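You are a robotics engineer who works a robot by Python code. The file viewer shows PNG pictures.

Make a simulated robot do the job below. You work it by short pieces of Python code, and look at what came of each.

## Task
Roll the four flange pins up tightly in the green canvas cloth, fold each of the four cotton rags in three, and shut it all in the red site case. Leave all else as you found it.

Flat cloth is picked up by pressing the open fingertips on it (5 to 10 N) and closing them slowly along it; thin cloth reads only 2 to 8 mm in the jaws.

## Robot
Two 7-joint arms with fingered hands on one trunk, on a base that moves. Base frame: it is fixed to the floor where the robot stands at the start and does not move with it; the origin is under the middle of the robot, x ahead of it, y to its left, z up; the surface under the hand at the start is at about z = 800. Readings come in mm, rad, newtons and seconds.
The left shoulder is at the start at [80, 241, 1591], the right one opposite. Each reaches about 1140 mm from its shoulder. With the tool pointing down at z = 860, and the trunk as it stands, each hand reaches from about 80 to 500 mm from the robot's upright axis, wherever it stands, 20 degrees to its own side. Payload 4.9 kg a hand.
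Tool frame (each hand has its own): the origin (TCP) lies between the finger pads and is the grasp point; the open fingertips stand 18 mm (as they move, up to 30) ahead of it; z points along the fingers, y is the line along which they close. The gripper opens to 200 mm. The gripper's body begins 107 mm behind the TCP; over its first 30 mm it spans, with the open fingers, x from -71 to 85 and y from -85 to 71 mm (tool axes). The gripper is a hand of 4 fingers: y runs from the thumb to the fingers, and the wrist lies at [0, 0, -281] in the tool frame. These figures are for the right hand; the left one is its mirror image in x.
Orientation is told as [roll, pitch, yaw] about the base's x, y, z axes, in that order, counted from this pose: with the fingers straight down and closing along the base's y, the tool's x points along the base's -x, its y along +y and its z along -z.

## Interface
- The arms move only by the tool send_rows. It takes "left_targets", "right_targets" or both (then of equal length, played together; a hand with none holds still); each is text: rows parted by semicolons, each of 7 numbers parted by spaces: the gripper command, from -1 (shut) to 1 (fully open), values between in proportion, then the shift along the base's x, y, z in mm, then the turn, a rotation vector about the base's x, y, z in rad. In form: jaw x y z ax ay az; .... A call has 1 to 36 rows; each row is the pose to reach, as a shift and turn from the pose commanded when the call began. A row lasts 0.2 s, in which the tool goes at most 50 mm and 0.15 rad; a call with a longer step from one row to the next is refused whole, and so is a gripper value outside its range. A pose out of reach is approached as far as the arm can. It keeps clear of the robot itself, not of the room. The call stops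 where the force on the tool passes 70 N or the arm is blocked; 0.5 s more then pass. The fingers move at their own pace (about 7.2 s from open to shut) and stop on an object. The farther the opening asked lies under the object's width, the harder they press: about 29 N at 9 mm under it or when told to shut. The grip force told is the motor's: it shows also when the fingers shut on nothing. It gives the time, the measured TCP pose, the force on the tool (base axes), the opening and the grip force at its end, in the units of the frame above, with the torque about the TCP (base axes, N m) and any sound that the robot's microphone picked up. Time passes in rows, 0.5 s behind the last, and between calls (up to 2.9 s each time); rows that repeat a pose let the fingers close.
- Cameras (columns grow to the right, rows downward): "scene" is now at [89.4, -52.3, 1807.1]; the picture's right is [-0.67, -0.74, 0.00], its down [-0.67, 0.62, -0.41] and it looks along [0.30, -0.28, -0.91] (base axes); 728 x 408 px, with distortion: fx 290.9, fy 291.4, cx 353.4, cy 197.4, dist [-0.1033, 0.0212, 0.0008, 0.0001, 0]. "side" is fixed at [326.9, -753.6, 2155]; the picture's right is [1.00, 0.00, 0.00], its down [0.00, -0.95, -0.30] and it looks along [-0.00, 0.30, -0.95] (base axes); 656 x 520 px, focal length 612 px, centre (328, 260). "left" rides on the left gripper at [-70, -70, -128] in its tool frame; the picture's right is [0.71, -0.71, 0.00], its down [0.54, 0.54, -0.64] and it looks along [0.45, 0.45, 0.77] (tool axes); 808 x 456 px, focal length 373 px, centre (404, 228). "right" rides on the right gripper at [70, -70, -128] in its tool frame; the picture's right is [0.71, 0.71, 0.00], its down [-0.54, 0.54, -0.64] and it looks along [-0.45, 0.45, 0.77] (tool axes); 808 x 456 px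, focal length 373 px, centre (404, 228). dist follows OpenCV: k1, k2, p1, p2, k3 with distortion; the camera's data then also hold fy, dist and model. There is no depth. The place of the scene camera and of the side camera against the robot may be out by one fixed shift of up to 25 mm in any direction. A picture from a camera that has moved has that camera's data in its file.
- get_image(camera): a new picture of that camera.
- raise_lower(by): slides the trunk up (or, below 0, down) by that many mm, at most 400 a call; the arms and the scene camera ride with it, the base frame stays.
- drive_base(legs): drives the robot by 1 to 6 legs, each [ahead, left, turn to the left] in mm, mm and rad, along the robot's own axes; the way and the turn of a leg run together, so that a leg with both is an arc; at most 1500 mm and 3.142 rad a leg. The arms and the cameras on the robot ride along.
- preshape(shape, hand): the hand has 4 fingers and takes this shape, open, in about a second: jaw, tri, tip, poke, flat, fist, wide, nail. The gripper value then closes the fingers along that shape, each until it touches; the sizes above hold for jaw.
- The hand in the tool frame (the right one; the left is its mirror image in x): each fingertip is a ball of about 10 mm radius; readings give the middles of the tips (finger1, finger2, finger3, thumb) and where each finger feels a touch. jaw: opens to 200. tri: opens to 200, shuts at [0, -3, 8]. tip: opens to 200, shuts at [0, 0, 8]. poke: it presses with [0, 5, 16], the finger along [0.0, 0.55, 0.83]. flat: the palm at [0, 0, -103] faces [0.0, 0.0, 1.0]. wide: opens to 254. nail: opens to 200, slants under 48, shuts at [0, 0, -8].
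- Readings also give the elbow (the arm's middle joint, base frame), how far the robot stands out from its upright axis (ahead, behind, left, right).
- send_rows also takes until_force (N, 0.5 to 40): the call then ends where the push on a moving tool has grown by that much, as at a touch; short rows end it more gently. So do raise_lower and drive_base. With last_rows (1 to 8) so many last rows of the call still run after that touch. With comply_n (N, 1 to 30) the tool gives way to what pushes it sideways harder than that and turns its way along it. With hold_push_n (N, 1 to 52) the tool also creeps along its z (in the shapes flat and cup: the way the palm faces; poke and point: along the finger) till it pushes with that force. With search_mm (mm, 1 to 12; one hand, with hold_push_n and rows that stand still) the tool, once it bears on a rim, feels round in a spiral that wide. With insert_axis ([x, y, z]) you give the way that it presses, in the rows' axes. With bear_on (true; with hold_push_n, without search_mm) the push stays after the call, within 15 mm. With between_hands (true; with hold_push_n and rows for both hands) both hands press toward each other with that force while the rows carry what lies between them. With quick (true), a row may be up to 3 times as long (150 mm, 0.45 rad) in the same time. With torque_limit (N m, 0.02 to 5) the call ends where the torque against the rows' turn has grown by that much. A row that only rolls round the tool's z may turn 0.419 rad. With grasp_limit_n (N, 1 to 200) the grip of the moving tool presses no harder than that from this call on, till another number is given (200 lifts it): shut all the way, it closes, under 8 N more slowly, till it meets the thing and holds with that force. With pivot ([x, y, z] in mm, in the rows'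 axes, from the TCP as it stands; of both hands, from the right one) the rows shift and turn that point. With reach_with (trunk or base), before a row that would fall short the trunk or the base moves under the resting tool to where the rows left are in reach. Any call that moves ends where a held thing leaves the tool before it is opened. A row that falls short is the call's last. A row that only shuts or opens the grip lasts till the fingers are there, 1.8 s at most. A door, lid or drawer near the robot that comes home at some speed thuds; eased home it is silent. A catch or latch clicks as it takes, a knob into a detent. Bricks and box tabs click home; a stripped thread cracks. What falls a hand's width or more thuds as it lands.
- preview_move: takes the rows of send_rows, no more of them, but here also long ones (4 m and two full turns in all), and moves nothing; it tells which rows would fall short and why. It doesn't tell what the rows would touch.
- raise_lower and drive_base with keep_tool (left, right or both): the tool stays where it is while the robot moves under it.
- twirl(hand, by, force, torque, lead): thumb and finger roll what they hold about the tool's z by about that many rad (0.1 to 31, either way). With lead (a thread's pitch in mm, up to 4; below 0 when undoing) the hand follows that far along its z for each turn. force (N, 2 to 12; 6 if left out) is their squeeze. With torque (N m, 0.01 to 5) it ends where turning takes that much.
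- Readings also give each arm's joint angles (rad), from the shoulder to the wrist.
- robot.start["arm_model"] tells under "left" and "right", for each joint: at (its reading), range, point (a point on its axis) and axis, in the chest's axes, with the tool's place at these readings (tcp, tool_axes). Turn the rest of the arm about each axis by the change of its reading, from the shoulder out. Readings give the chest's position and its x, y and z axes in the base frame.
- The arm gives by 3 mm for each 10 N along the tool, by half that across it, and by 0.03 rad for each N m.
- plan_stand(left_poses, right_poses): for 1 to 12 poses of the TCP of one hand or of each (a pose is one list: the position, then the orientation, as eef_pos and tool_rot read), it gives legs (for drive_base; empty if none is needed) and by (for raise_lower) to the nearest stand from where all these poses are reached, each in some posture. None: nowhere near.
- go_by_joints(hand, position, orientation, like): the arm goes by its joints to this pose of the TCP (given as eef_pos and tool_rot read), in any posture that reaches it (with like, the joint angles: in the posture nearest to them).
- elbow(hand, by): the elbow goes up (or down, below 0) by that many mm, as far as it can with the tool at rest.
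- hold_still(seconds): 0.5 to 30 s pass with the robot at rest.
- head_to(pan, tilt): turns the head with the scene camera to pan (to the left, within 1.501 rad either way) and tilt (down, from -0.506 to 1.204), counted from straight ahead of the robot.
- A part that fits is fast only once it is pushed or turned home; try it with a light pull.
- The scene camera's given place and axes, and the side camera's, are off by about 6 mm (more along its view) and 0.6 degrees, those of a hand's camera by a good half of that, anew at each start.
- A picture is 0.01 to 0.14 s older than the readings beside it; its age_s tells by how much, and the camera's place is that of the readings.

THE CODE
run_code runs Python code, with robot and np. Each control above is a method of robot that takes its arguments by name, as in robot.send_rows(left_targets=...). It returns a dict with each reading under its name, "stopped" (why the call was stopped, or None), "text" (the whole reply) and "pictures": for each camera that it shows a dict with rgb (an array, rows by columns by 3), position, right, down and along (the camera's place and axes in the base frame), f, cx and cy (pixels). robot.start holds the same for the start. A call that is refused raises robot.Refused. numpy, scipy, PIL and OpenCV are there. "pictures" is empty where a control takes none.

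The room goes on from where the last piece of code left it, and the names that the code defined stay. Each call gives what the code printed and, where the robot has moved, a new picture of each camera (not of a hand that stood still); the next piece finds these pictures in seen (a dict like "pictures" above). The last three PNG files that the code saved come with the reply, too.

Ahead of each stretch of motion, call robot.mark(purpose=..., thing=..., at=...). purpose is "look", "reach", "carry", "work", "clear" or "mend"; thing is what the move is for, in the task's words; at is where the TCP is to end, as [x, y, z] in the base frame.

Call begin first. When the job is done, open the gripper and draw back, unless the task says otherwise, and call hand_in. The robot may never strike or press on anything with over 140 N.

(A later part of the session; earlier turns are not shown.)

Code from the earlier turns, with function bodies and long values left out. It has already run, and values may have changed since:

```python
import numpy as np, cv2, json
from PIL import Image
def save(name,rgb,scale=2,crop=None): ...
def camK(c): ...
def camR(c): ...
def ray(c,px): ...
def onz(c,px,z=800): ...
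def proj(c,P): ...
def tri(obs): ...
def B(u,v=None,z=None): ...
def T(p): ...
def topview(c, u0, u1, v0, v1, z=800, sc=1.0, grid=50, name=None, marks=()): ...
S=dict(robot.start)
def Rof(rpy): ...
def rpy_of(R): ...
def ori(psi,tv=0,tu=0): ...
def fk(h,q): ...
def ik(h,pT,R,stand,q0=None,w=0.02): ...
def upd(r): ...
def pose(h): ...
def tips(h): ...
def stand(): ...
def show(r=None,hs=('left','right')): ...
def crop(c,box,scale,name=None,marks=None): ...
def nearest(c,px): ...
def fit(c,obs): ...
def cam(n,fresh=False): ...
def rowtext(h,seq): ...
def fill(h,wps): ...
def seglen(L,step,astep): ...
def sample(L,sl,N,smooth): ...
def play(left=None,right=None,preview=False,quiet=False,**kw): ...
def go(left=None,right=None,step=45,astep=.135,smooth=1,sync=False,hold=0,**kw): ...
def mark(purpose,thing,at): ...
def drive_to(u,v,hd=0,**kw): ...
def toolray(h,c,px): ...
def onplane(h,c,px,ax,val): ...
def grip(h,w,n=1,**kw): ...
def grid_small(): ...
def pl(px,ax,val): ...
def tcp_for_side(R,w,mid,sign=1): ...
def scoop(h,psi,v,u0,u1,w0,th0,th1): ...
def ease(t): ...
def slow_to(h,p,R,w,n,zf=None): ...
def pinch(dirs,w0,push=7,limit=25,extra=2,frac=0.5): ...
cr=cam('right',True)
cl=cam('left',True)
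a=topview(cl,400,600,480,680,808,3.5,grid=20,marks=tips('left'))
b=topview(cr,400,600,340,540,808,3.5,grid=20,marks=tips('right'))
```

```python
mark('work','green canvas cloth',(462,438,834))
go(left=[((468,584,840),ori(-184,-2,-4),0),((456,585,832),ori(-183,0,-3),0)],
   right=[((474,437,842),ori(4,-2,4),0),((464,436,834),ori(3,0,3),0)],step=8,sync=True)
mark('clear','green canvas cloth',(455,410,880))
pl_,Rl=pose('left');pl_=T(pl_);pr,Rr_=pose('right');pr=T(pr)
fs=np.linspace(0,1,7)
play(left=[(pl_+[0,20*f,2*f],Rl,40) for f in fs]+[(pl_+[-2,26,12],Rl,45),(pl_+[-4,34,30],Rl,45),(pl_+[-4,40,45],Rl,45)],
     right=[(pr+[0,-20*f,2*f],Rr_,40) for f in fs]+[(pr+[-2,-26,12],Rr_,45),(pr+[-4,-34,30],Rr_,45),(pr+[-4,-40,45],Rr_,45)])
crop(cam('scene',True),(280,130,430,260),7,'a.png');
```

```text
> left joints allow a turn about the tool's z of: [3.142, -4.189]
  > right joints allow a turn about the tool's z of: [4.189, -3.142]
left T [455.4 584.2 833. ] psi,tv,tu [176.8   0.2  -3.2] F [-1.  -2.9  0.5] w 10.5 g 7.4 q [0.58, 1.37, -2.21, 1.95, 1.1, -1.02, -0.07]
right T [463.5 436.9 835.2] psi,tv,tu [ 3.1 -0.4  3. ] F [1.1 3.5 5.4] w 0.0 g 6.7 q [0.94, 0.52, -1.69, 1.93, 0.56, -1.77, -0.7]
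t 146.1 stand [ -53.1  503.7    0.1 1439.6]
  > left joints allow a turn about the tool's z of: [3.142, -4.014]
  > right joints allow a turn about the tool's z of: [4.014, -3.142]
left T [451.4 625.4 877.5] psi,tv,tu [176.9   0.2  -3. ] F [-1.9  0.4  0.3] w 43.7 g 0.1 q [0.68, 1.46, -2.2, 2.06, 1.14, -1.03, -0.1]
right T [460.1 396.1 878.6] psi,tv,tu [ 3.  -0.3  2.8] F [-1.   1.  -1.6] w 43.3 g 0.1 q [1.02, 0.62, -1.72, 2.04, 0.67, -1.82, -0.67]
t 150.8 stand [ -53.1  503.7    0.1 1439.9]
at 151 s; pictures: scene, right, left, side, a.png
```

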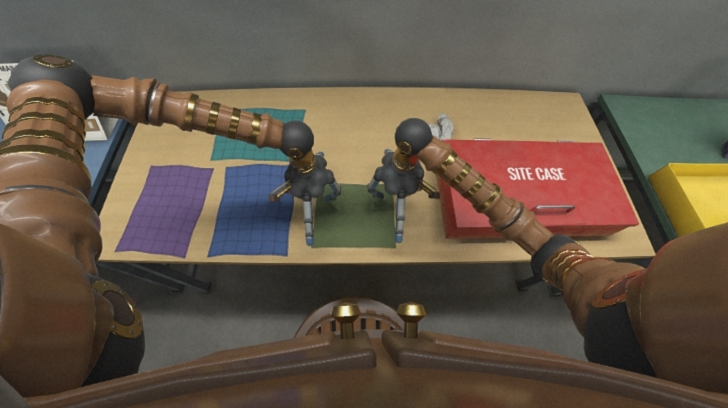

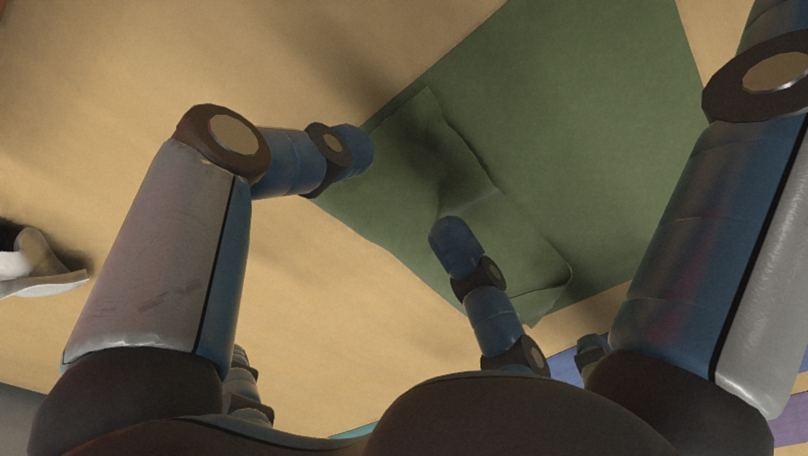

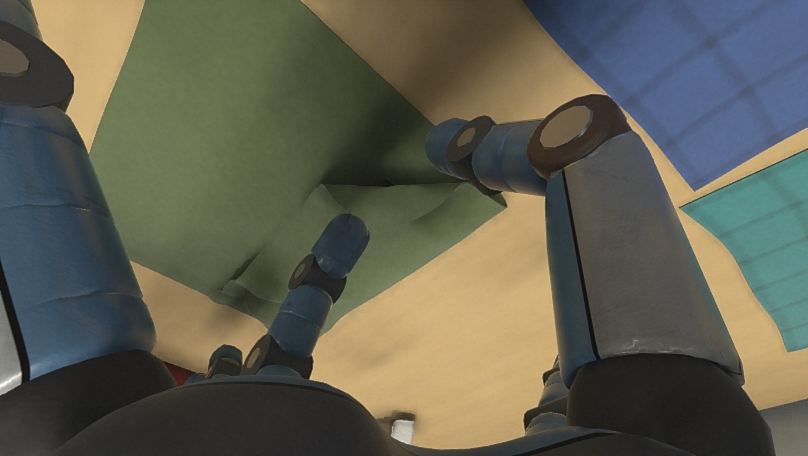

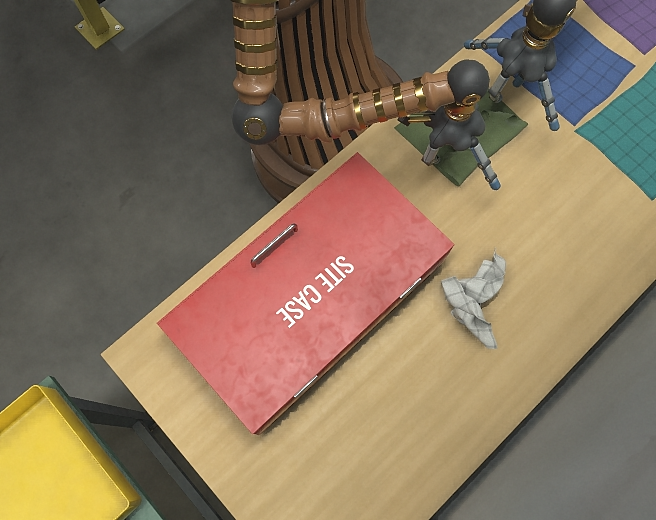

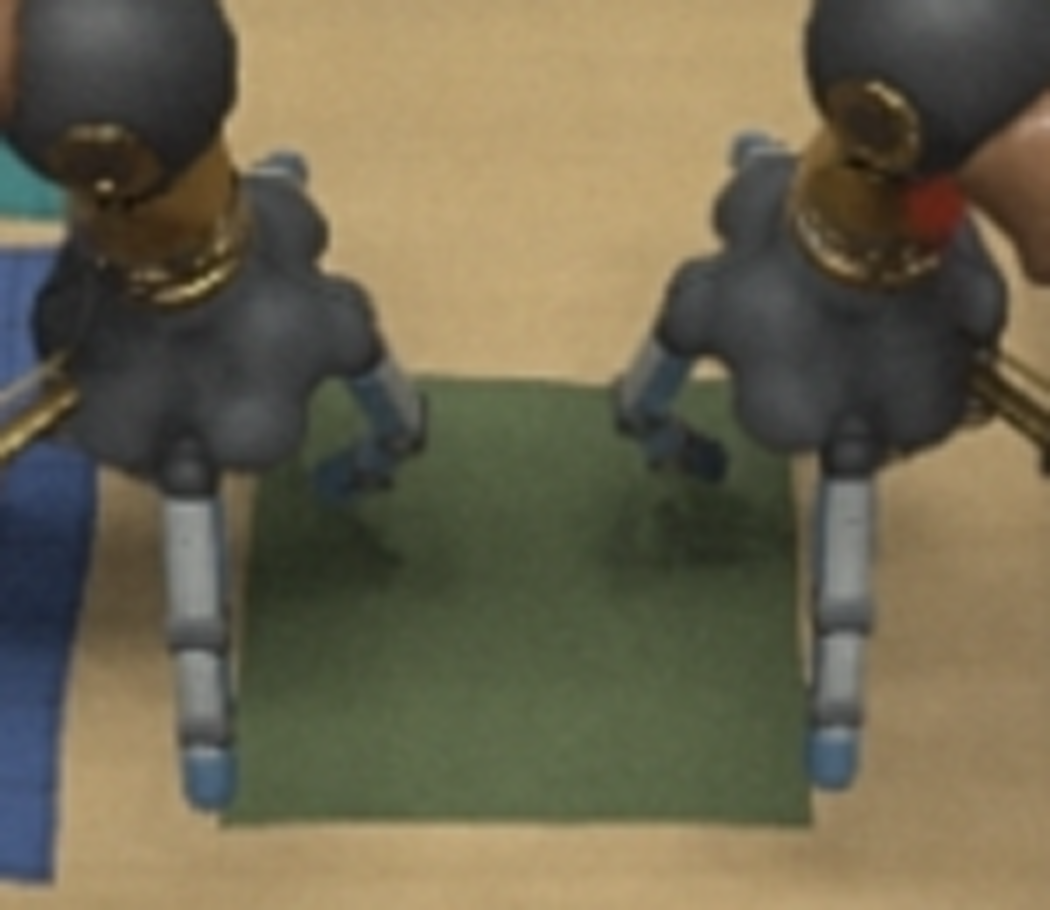

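```python
def enh(im,g=1.0):
    x=im.astype(np.float32);l=cv2.cvtColor(im,cv2.COLOR_RGB2LAB)
    l[...,0]=cv2.createCLAHE(3.0,(3,3)).apply(l[...,0]);return cv2.cvtColor(l,cv2.COLOR_LAB2RGB)
cr=cam('right',True);cl=cam('left',True)
a=topview(cl,300,580,360,680,812,2.6,grid=20);b=topview(cr,300,580,340,660,812,2.6,grid=20)
Image.fromarray(np.hstack([enh(a),enh(b)])).save('a.png')
Image.fromarray(enh(crop(cl,(190,120,530,350),4))).save('b.png')
Image.fromarray(enh(crop(cr,(290,60,630,340),4))).save('c.png')
```

```text
at 151 s; pictures: a.png, b.png, c.png
```

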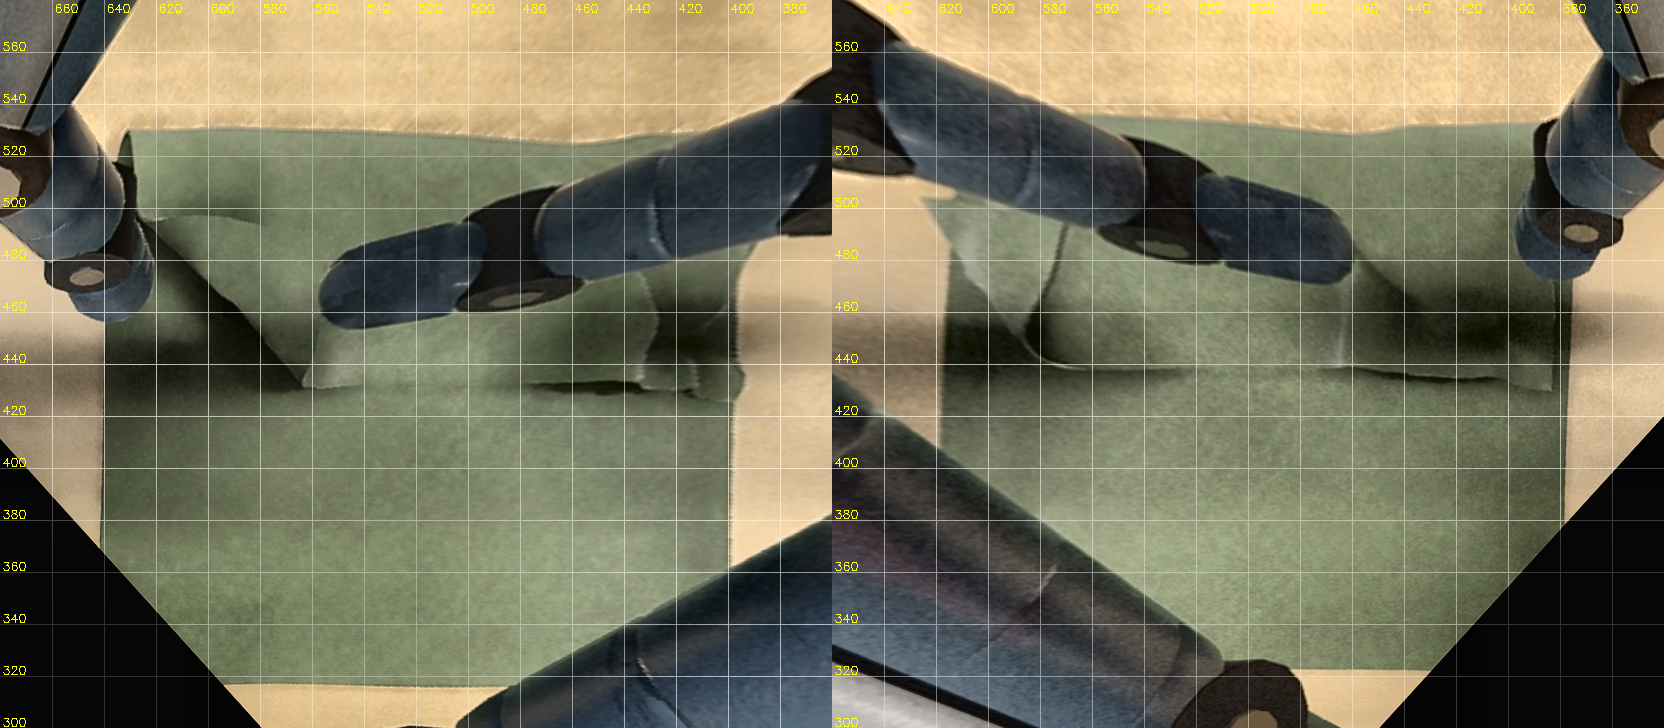

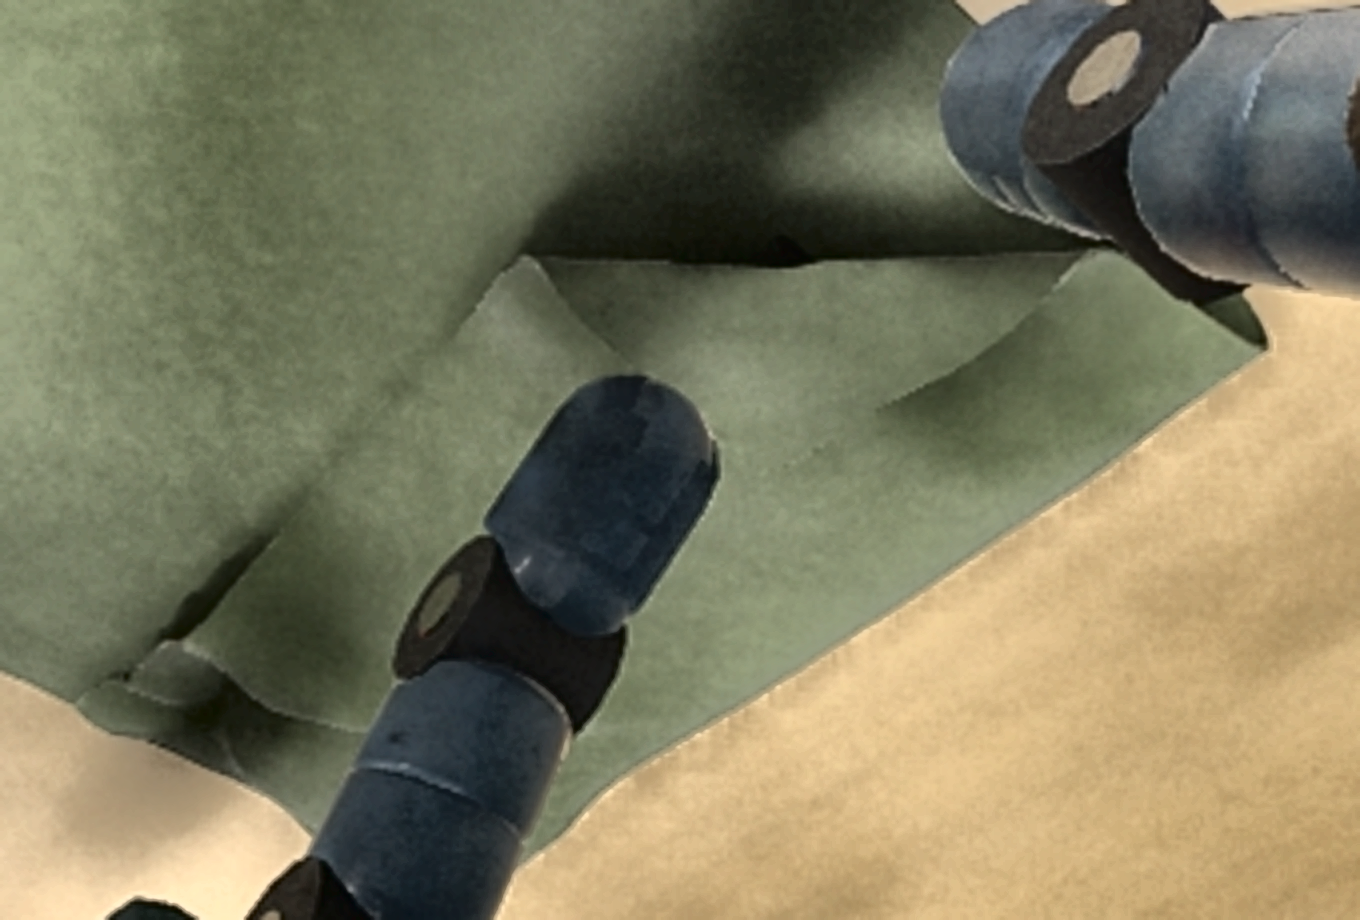

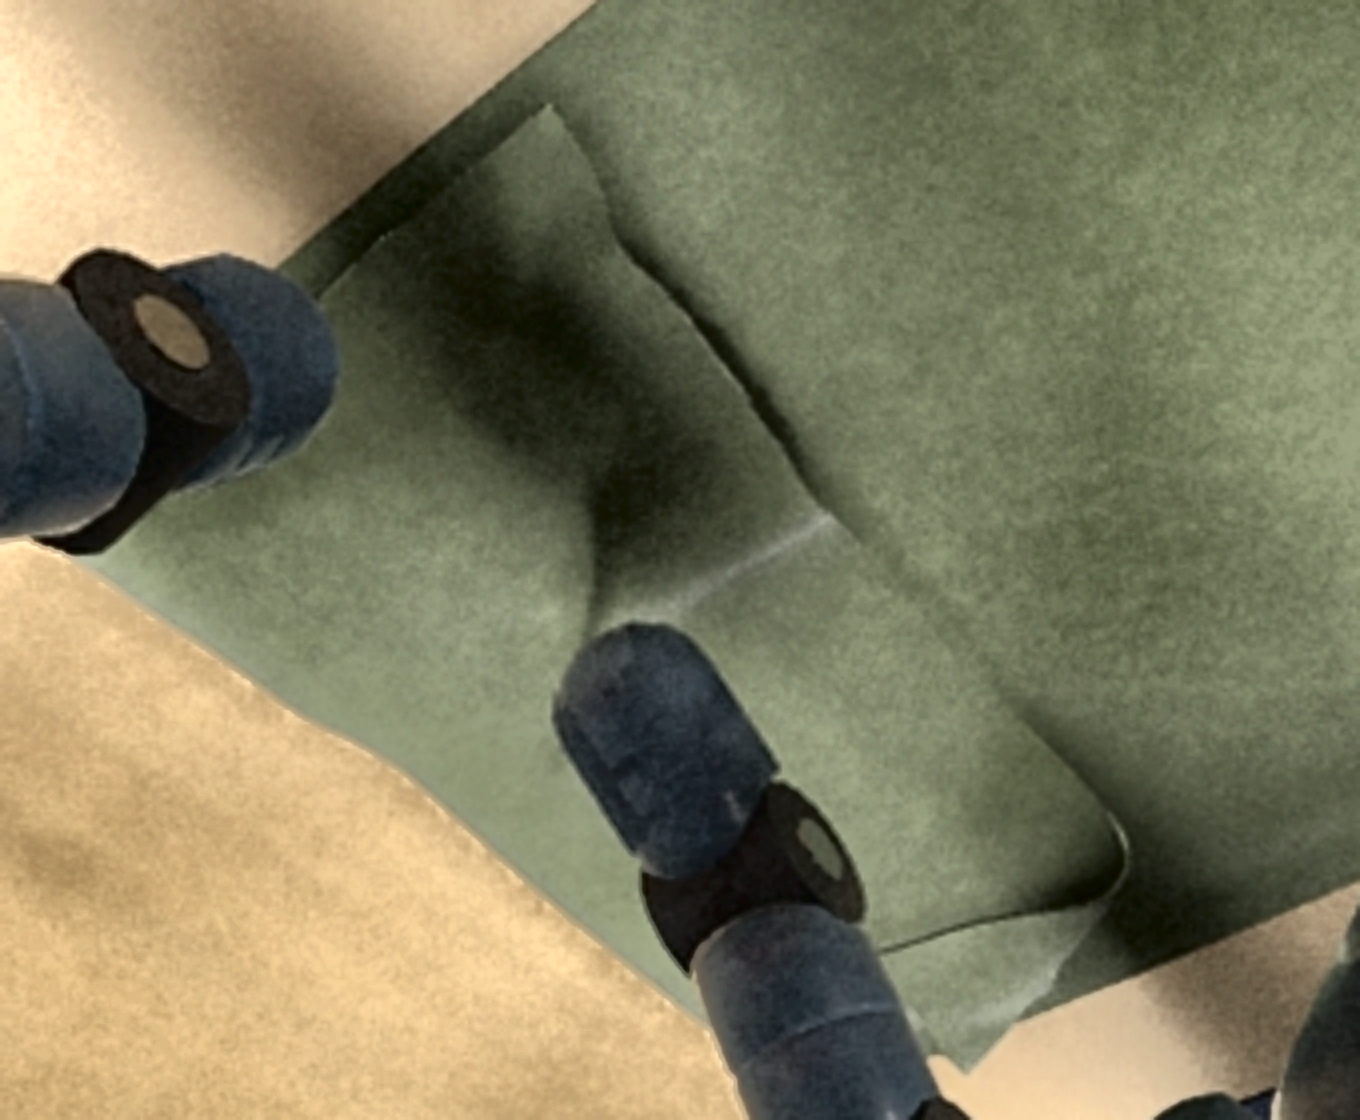

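```python
mark('reach','green canvas cloth',(494,500,823))
go(left=[((400,760,900),ori(-180),45)],right=[((490,490,895),ori(42),124)],quiet=True)
upd(robot.preshape(shape='jaw',hand='right'))
play(right=slow_to('right',(494,500,852),ori(42),126,14))
cr=cam('right',True)
Image.fromarray(enh(topview(cr,380,600,360,660,812,4,grid=20,marks=tips('right')))).save('a.png')
print(tips('right'))
```

```text
> right joints allow a turn about the tool's z of: [4.712, -2.269]
right T [493.5 499.6 852.4] psi,tv,tu [42.2  0.2  0.1] F [-0.5  0.8 -0.1] w 126.0 g 0.0 q [0.58, 0.81, -1.67, 1.8, 0.81, -1.65, -1.09]
t 158.6 stand [ -53.1  503.7    0.1 1439.6]
[[439.3 449.3 844.1]
 [444.2 553.5 845. ]
 [547.  548.5 844.5]
 [542.5 445.1 845.2]]
at 159 s; pictures: scene, right, left, side, a.png
```

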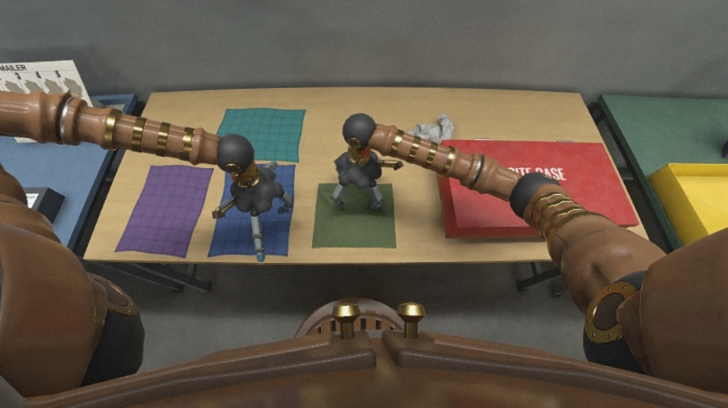

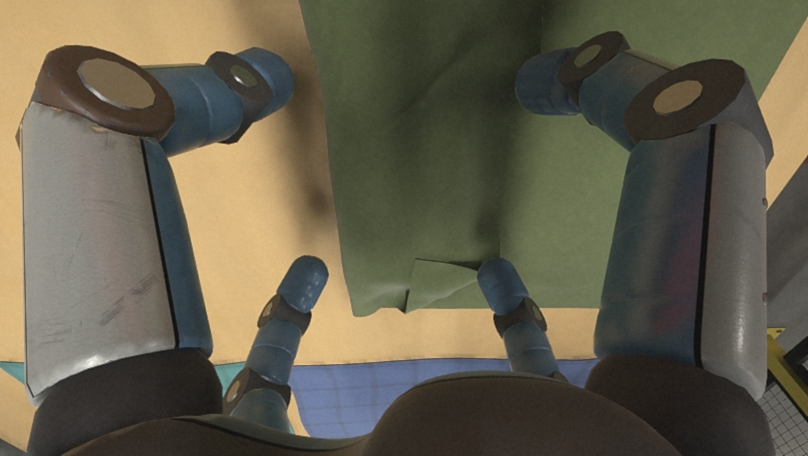

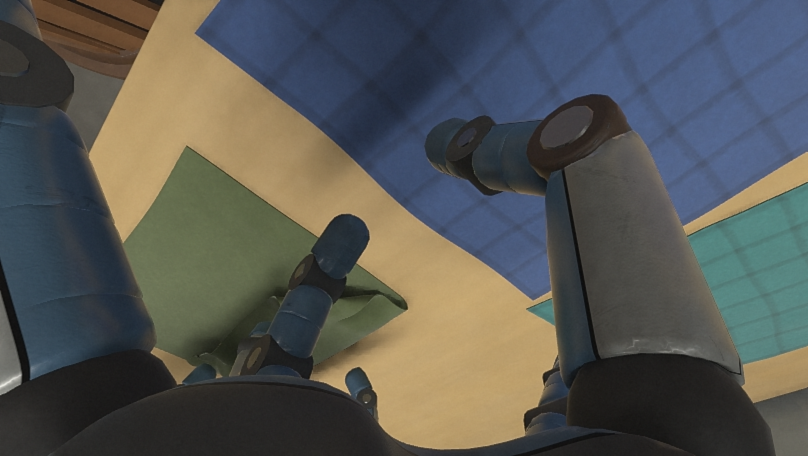

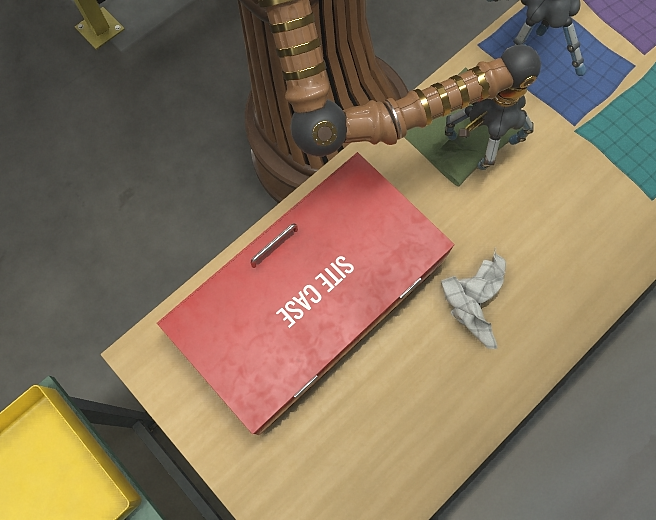

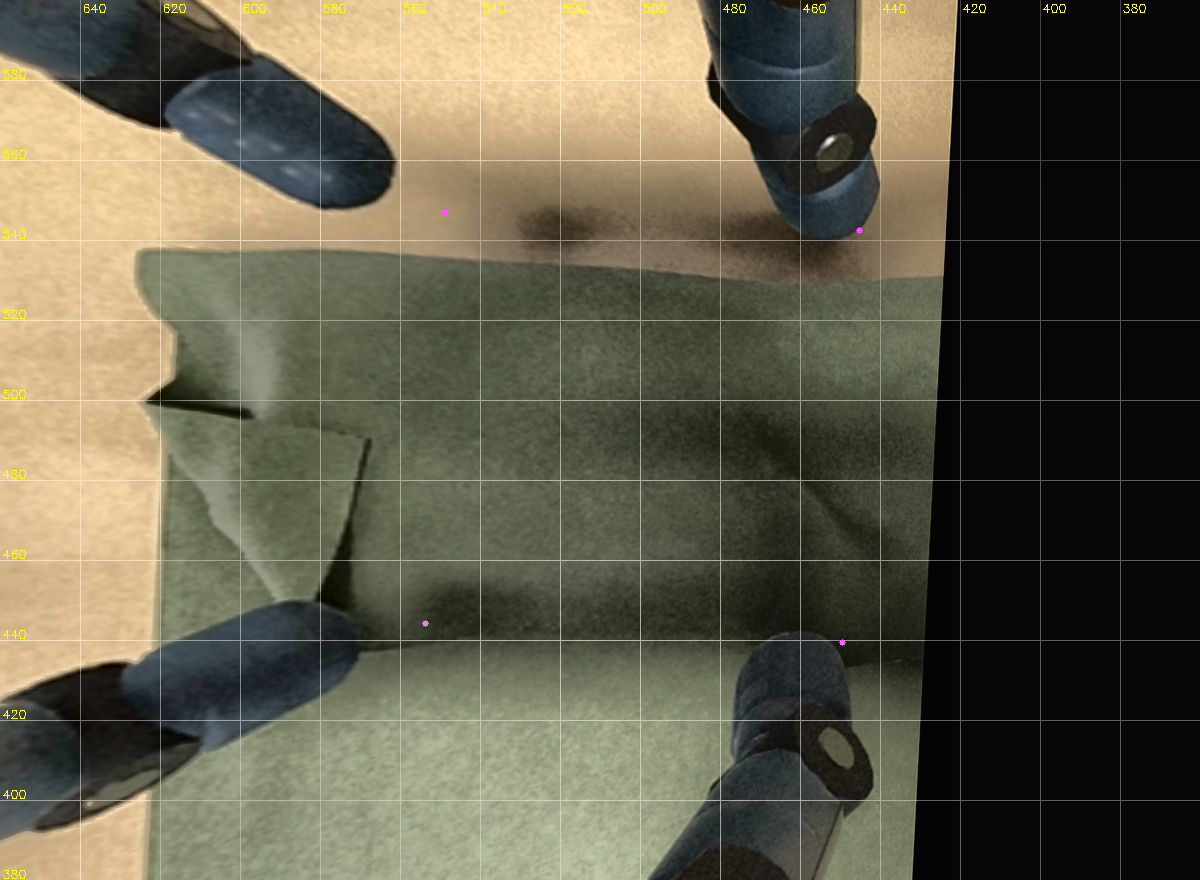

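```python
mark('work','green canvas cloth',(515,500,821))
go(right=[((494,500,821.5),ori(43),126)],step=12,quiet=True)
seq=[]
for w in list(np.arange(121,61,-5))+[60,60,60]:
    seq.append((np.array([545-0.707*(w/2+10),500,821.]),ori(43+2*(126-w)/66),w))
play(right=seq,grasp_limit_n=20)
print(tips('right'))
crop(cam('side',True),(400,90,540,220),8,'b.png');
```

```text
> left_mean force: [-0.76, 1.19, 0.32]
  > right_mean force: [-4.58, 5.56, 13.81]
  > right_touch: [[41.5, 10.8, 16.7], [6.3, 39.4, 17.2], [-36.2, -5.6, 16.9], [5.1, -36.7, 11.0]]
  > right joints allow a turn about the tool's z of: [4.712, -2.094]
right T [515.3 500.9 826.9] psi,tv,tu [45.3  0.8 -0. ] F [-6.9  0.3 15.1] w 73.5 g 20.3 q [0.54, 0.82, -1.66, 1.68, 0.83, -1.59, -1.19]
t 163.6 stand [ -53.1  503.7    0.1 1439.7]
[[474.8 480.6 820.6]
 [478.  522.  822.6]
 [549.  521.9 822. ]
 [545.2 471.7 819.6]]
at 164 s; pictures: scene, right, side, b.png
```

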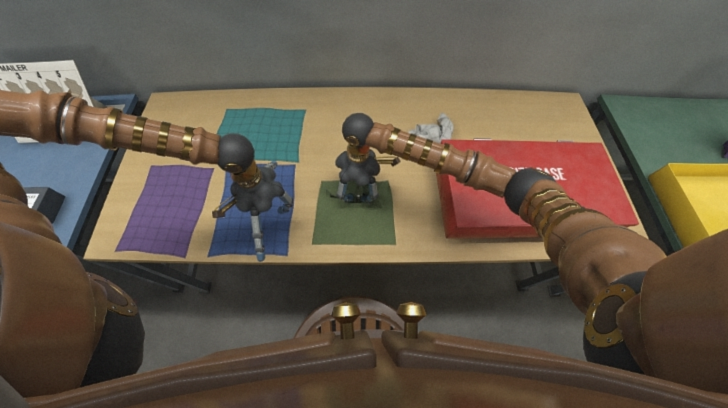

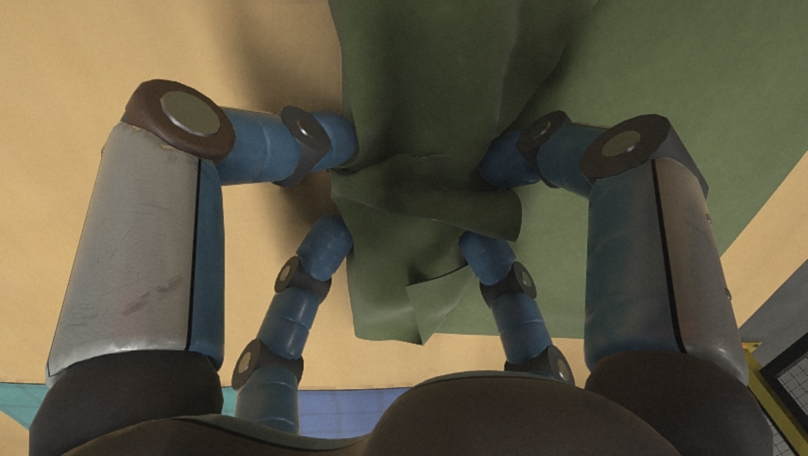

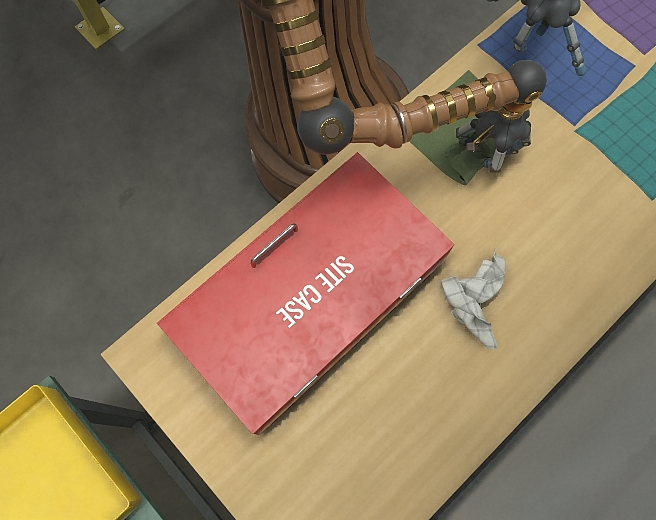

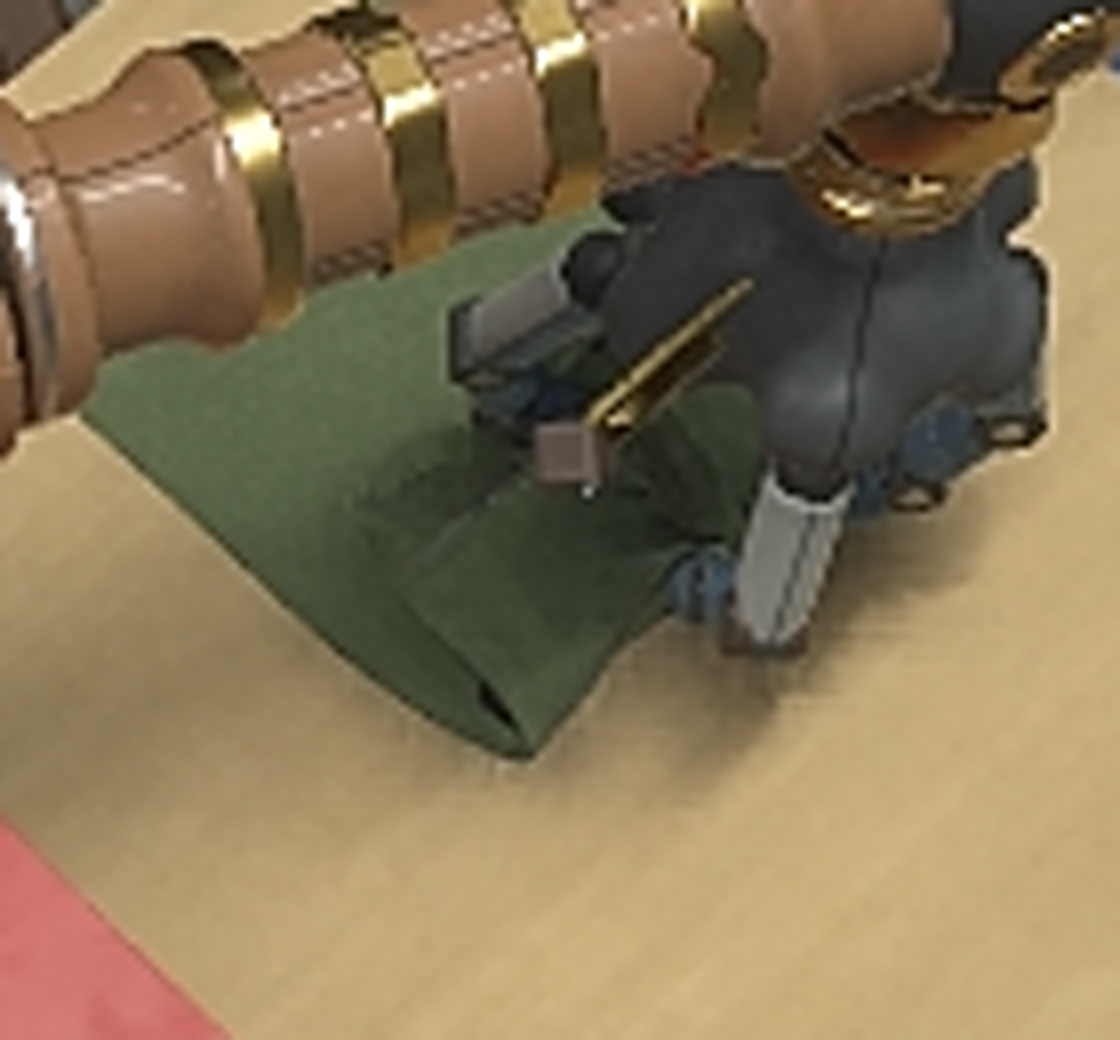

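```python
mark('clear','green canvas cloth',(505,500,880))
p,R=pose('right');p=T(p)
seq=[(p+[-4*f,0,1.5+1.5*f],R,w) for f,w in zip(np.linspace(.15,1,8),np.linspace(78,112,8))]
seq+=[(p+[-5,0,z],R,115) for z in (10,28,50)]
play(right=seq)
cr=cam('right',True)
Image.fromarray(enh(topview(cr,380,600,360,660,812,4,grid=20))).save('a.png')
Image.fromarray(enh(topview(cam('scene',True),260,600,340,680,802,3,grid=20))).save('b.png')
```

```text
> right joints allow a turn about the tool's z of: [4.712, -2.094]
right T [511.9 500.6 870.8] psi,tv,tu [45.3  0.2 -0. ] F [ 0.5  0.4 -1.3] w 114.2 g 0.1 q [0.55, 0.86, -1.64, 1.78, 0.86, -1.66, -1.14]
t 167.0 stand [ -53.1  503.7    0.1 1438.9]
at 167 s; pictures: scene, right, side, a.png, b.png
```

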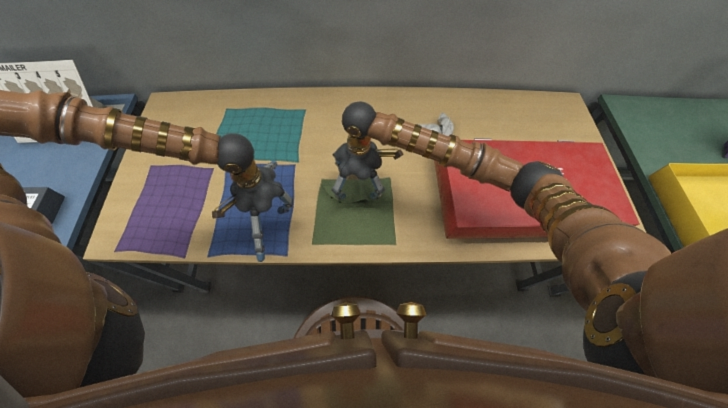

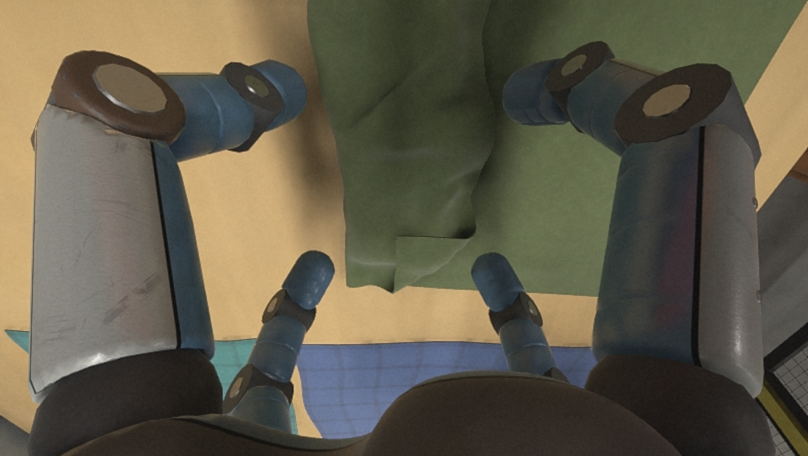

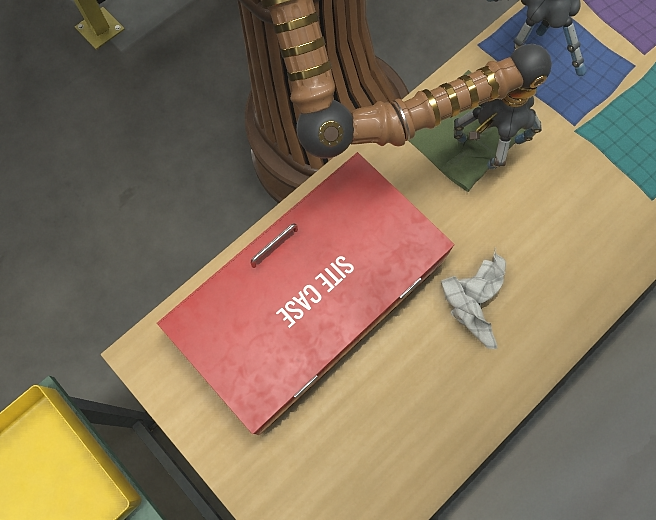

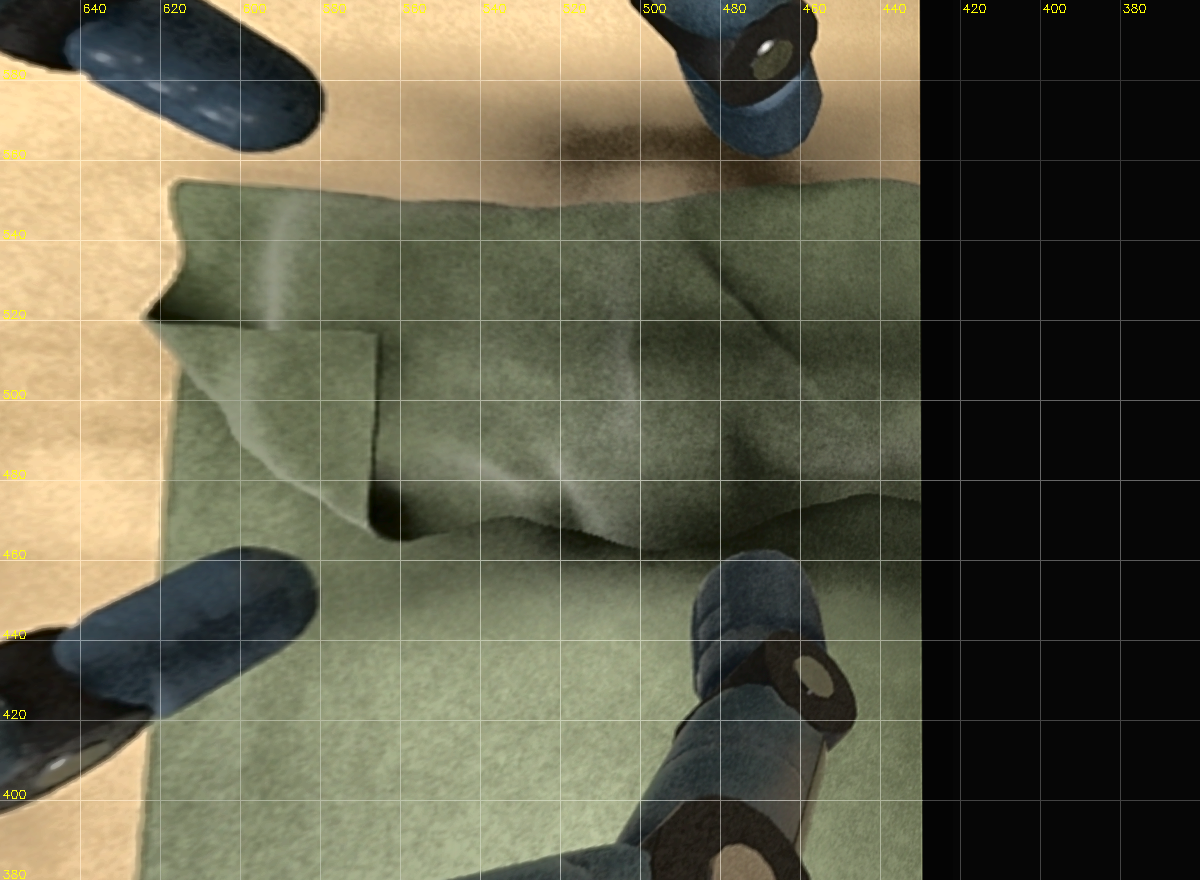

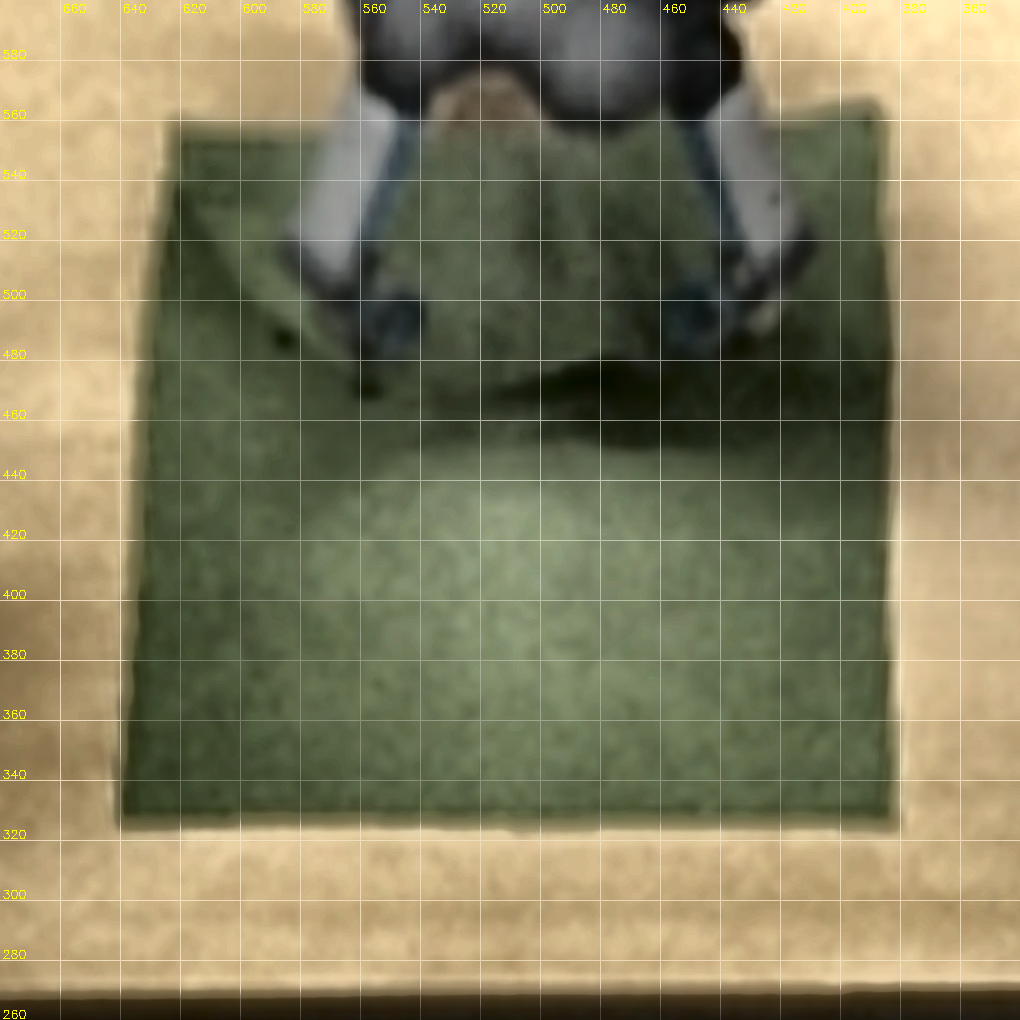

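```python
mark('reach','green canvas cloth',(347,420,826))
go(right=[((450,440,895),ori(15),115),((385,400,895),ori(-15),115)],quiet=True)
upd(robot.preshape(shape='tip',hand='right'))
play(left=slow_to('left',(349,612,848),ori(-160),42,29),right=slow_to('right',(349,412,848),ori(-20),42,29))
cl=cam('left',True);cr=cam('right',True)
a=topview(cl,280,440,520,700,801,4,grid=20,marks=tips('left'));b=topview(cr,280,440,330,510,801,4,grid=20,marks=tips('right'))
Image.fromarray(np.hstack([a,b])).save('a.png')
```

```text
> left joints allow a turn about the tool's z of: [3.84, -3.491]
  > right joints allow a turn about the tool's z of: [3.491, -3.84]
left T [349.  611.5 847.9] psi,tv,tu [-160.2    0.2    0.2] F [-0.5 -0.1  0.3] w 40.1 g 0.0 q [0.72, 1.26, -2.25, 2.2, 0.89, -1.26, 0.48]
right T [348.9 411.6 848. ] psi,tv,tu [-20.2  -0.1   0.3] F [ 0.4 -0.2 -0.5] w 41.8 g 0.0 q [1.06, 0.77, -2.09, 2.2, 0.66, -1.7, 0.07]
t 176.5 stand [ -53.1  503.7    0.1 1439.3]
at 177 s; pictures: scene, right, left, side, a.png
```

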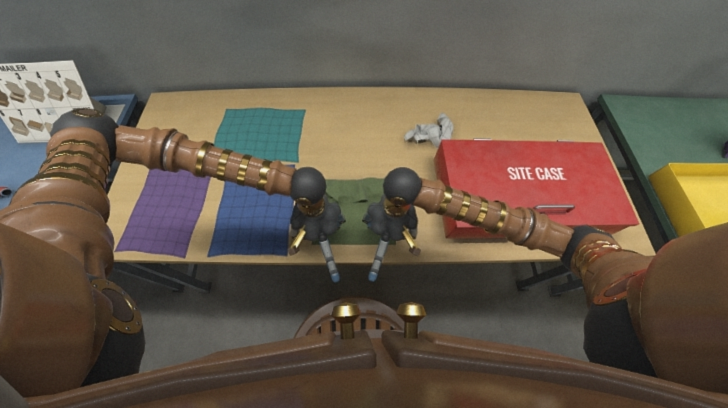

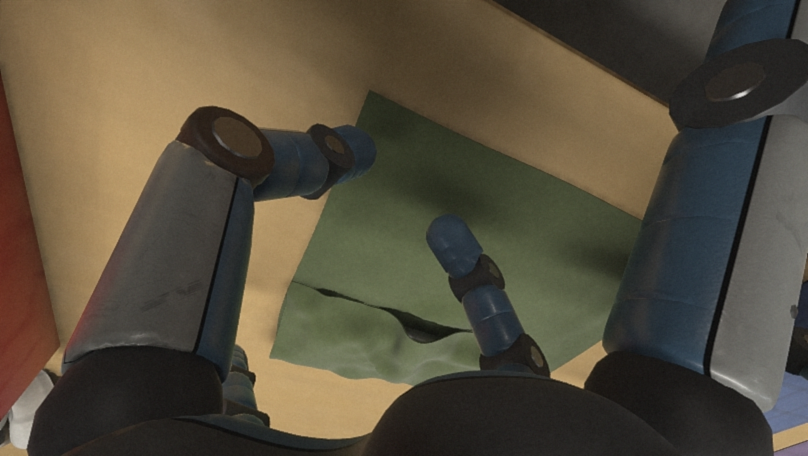

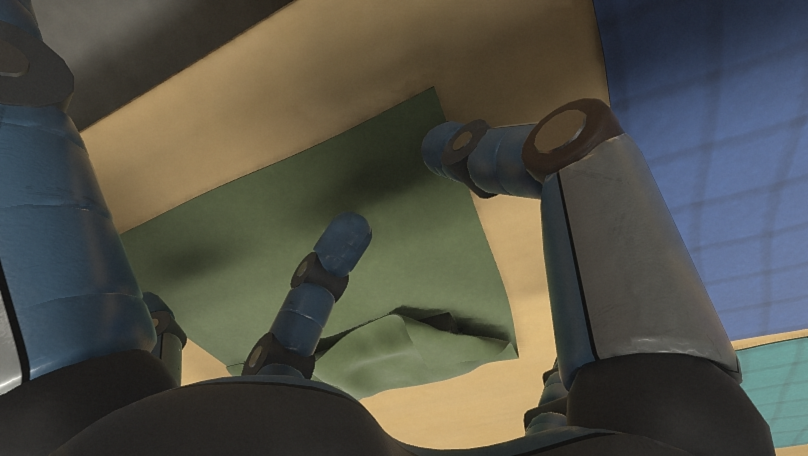

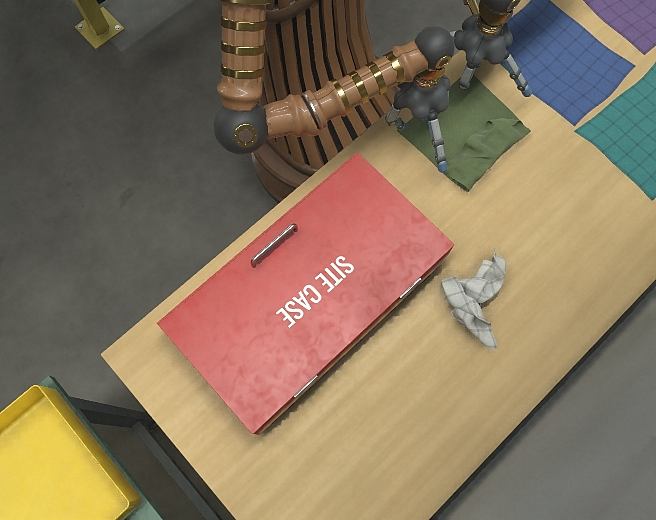

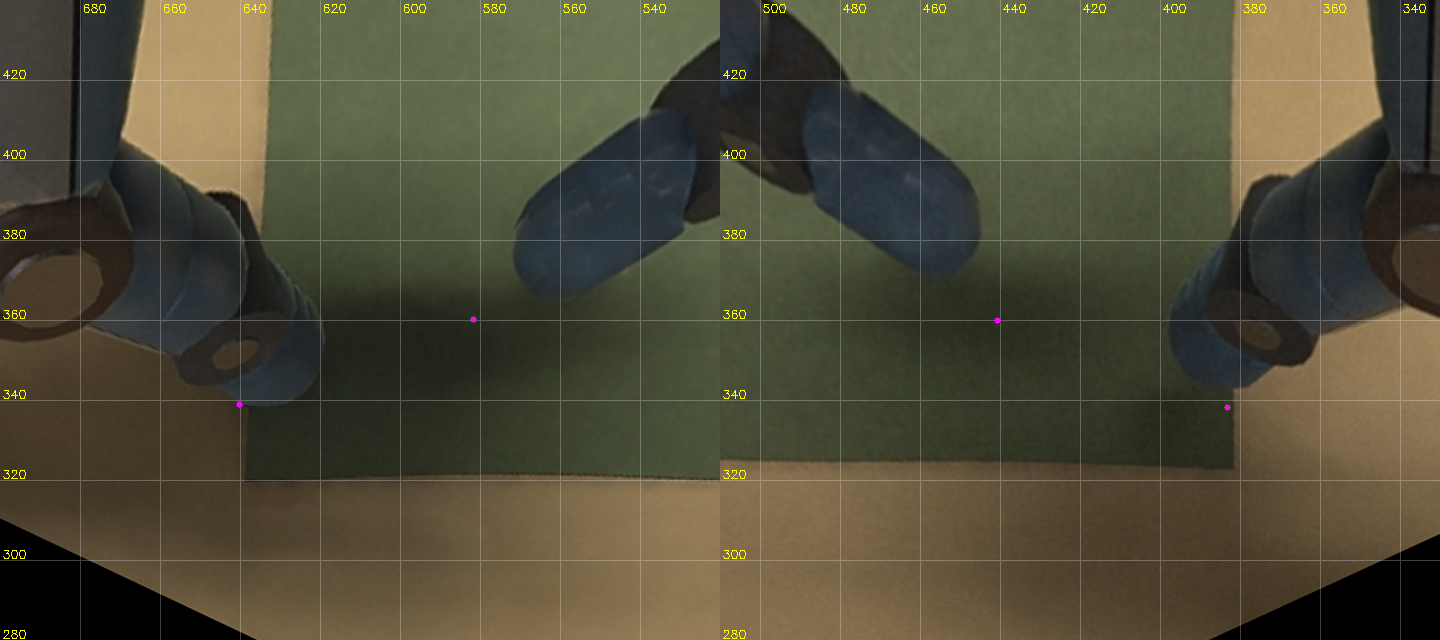

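```python
def press_pinch(tg,w,follow,thing,push=9,n=None,zt=826):
    "tg: {hand:(uv,R,dir)}"
    h0=list(tg)[0];mark('reach',thing,[*tg[h0][0],820])
    go(**{h:[((*t[0],zt+8),t[1],w),((*t[0],zt),t[1],w)] for h,t in tg.items()},step=14,quiet=True)
    play(**{h:[(np.array([*t[0],zt-4.]),t[1],w)]*4 for h,t in tg.items()},hold_push_n=push,quiet=True)
    print({h:(T(S[h+'_eef_pos'])[2].round(1),T(S[h+'_force'])[2].round(1)) for h in tg})
    mark('work',thing,[*tg[h0][0],819])
    k=int(np.ceil(w/5.2));n=n or k+4;a={}
    for h,t in tg.items():
        p,R=pose(h);p=T(p);d=np.r_[t[2],0];a[h]=[(p+d*follow*min(1,(i+1)/k),R,0) for i in range(n)]
    r=play(**a,hold_push_n=push,grasp_limit_n=7)
    for h in tg: print(h,S[h+'_fingertips'])
    return r
press_pinch({'right':((341.5,419),ori(-20),(.34,.94)),'left':((340.5,601.5),ori(-160),(.34,-.94))},42,12,'green canvas cloth');
```

```text
{'right': (np.float64(819.2), np.float64(8.0)), 'left': (np.float64(819.0), np.float64(7.5))}
  > left_mean force: [-0.04, 2.07, 6.34]
  > right_mean force: [-0.35, -0.73, 7.7]
  > left joints allow a turn about the tool's z of: [3.84, -3.491]
  > right joints allow a turn about the tool's z of: [3.491, -3.84]
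left T [345.4 590.  817.3] psi,tv,tu [-160.1   -0.1    0. ] F [-2.   1.5  7.8] w 8.6 g 6.7 q [0.68, 1.2, -2.26, 2.13, 0.85, -1.26, 0.49]
right T [345.9 431.5 818.1] psi,tv,tu [-19.8   0.1   0.5] F [ 0.4 -0.3  8.6] w 6.3 g 6.9 q [1.02, 0.74, -2.11, 2.12, 0.62, -1.66, 0.07]
t 182.0 stand [ -53.1  503.7    0.1 1439.4]
right [[123.2, -0.6, 4.0], [0.1, 19.6, 6.6], [-124.0, 0.5, 1.9], [0.4, -0.6, 6.9]]
left [[-127.5, 0.4, 1.7], [-0.3, 19.8, 6.5], [122.1, -0.3, 4.1], [0.4, -1.0, 5.8]]
at 182 s; pictures: scene, right, left, side
```

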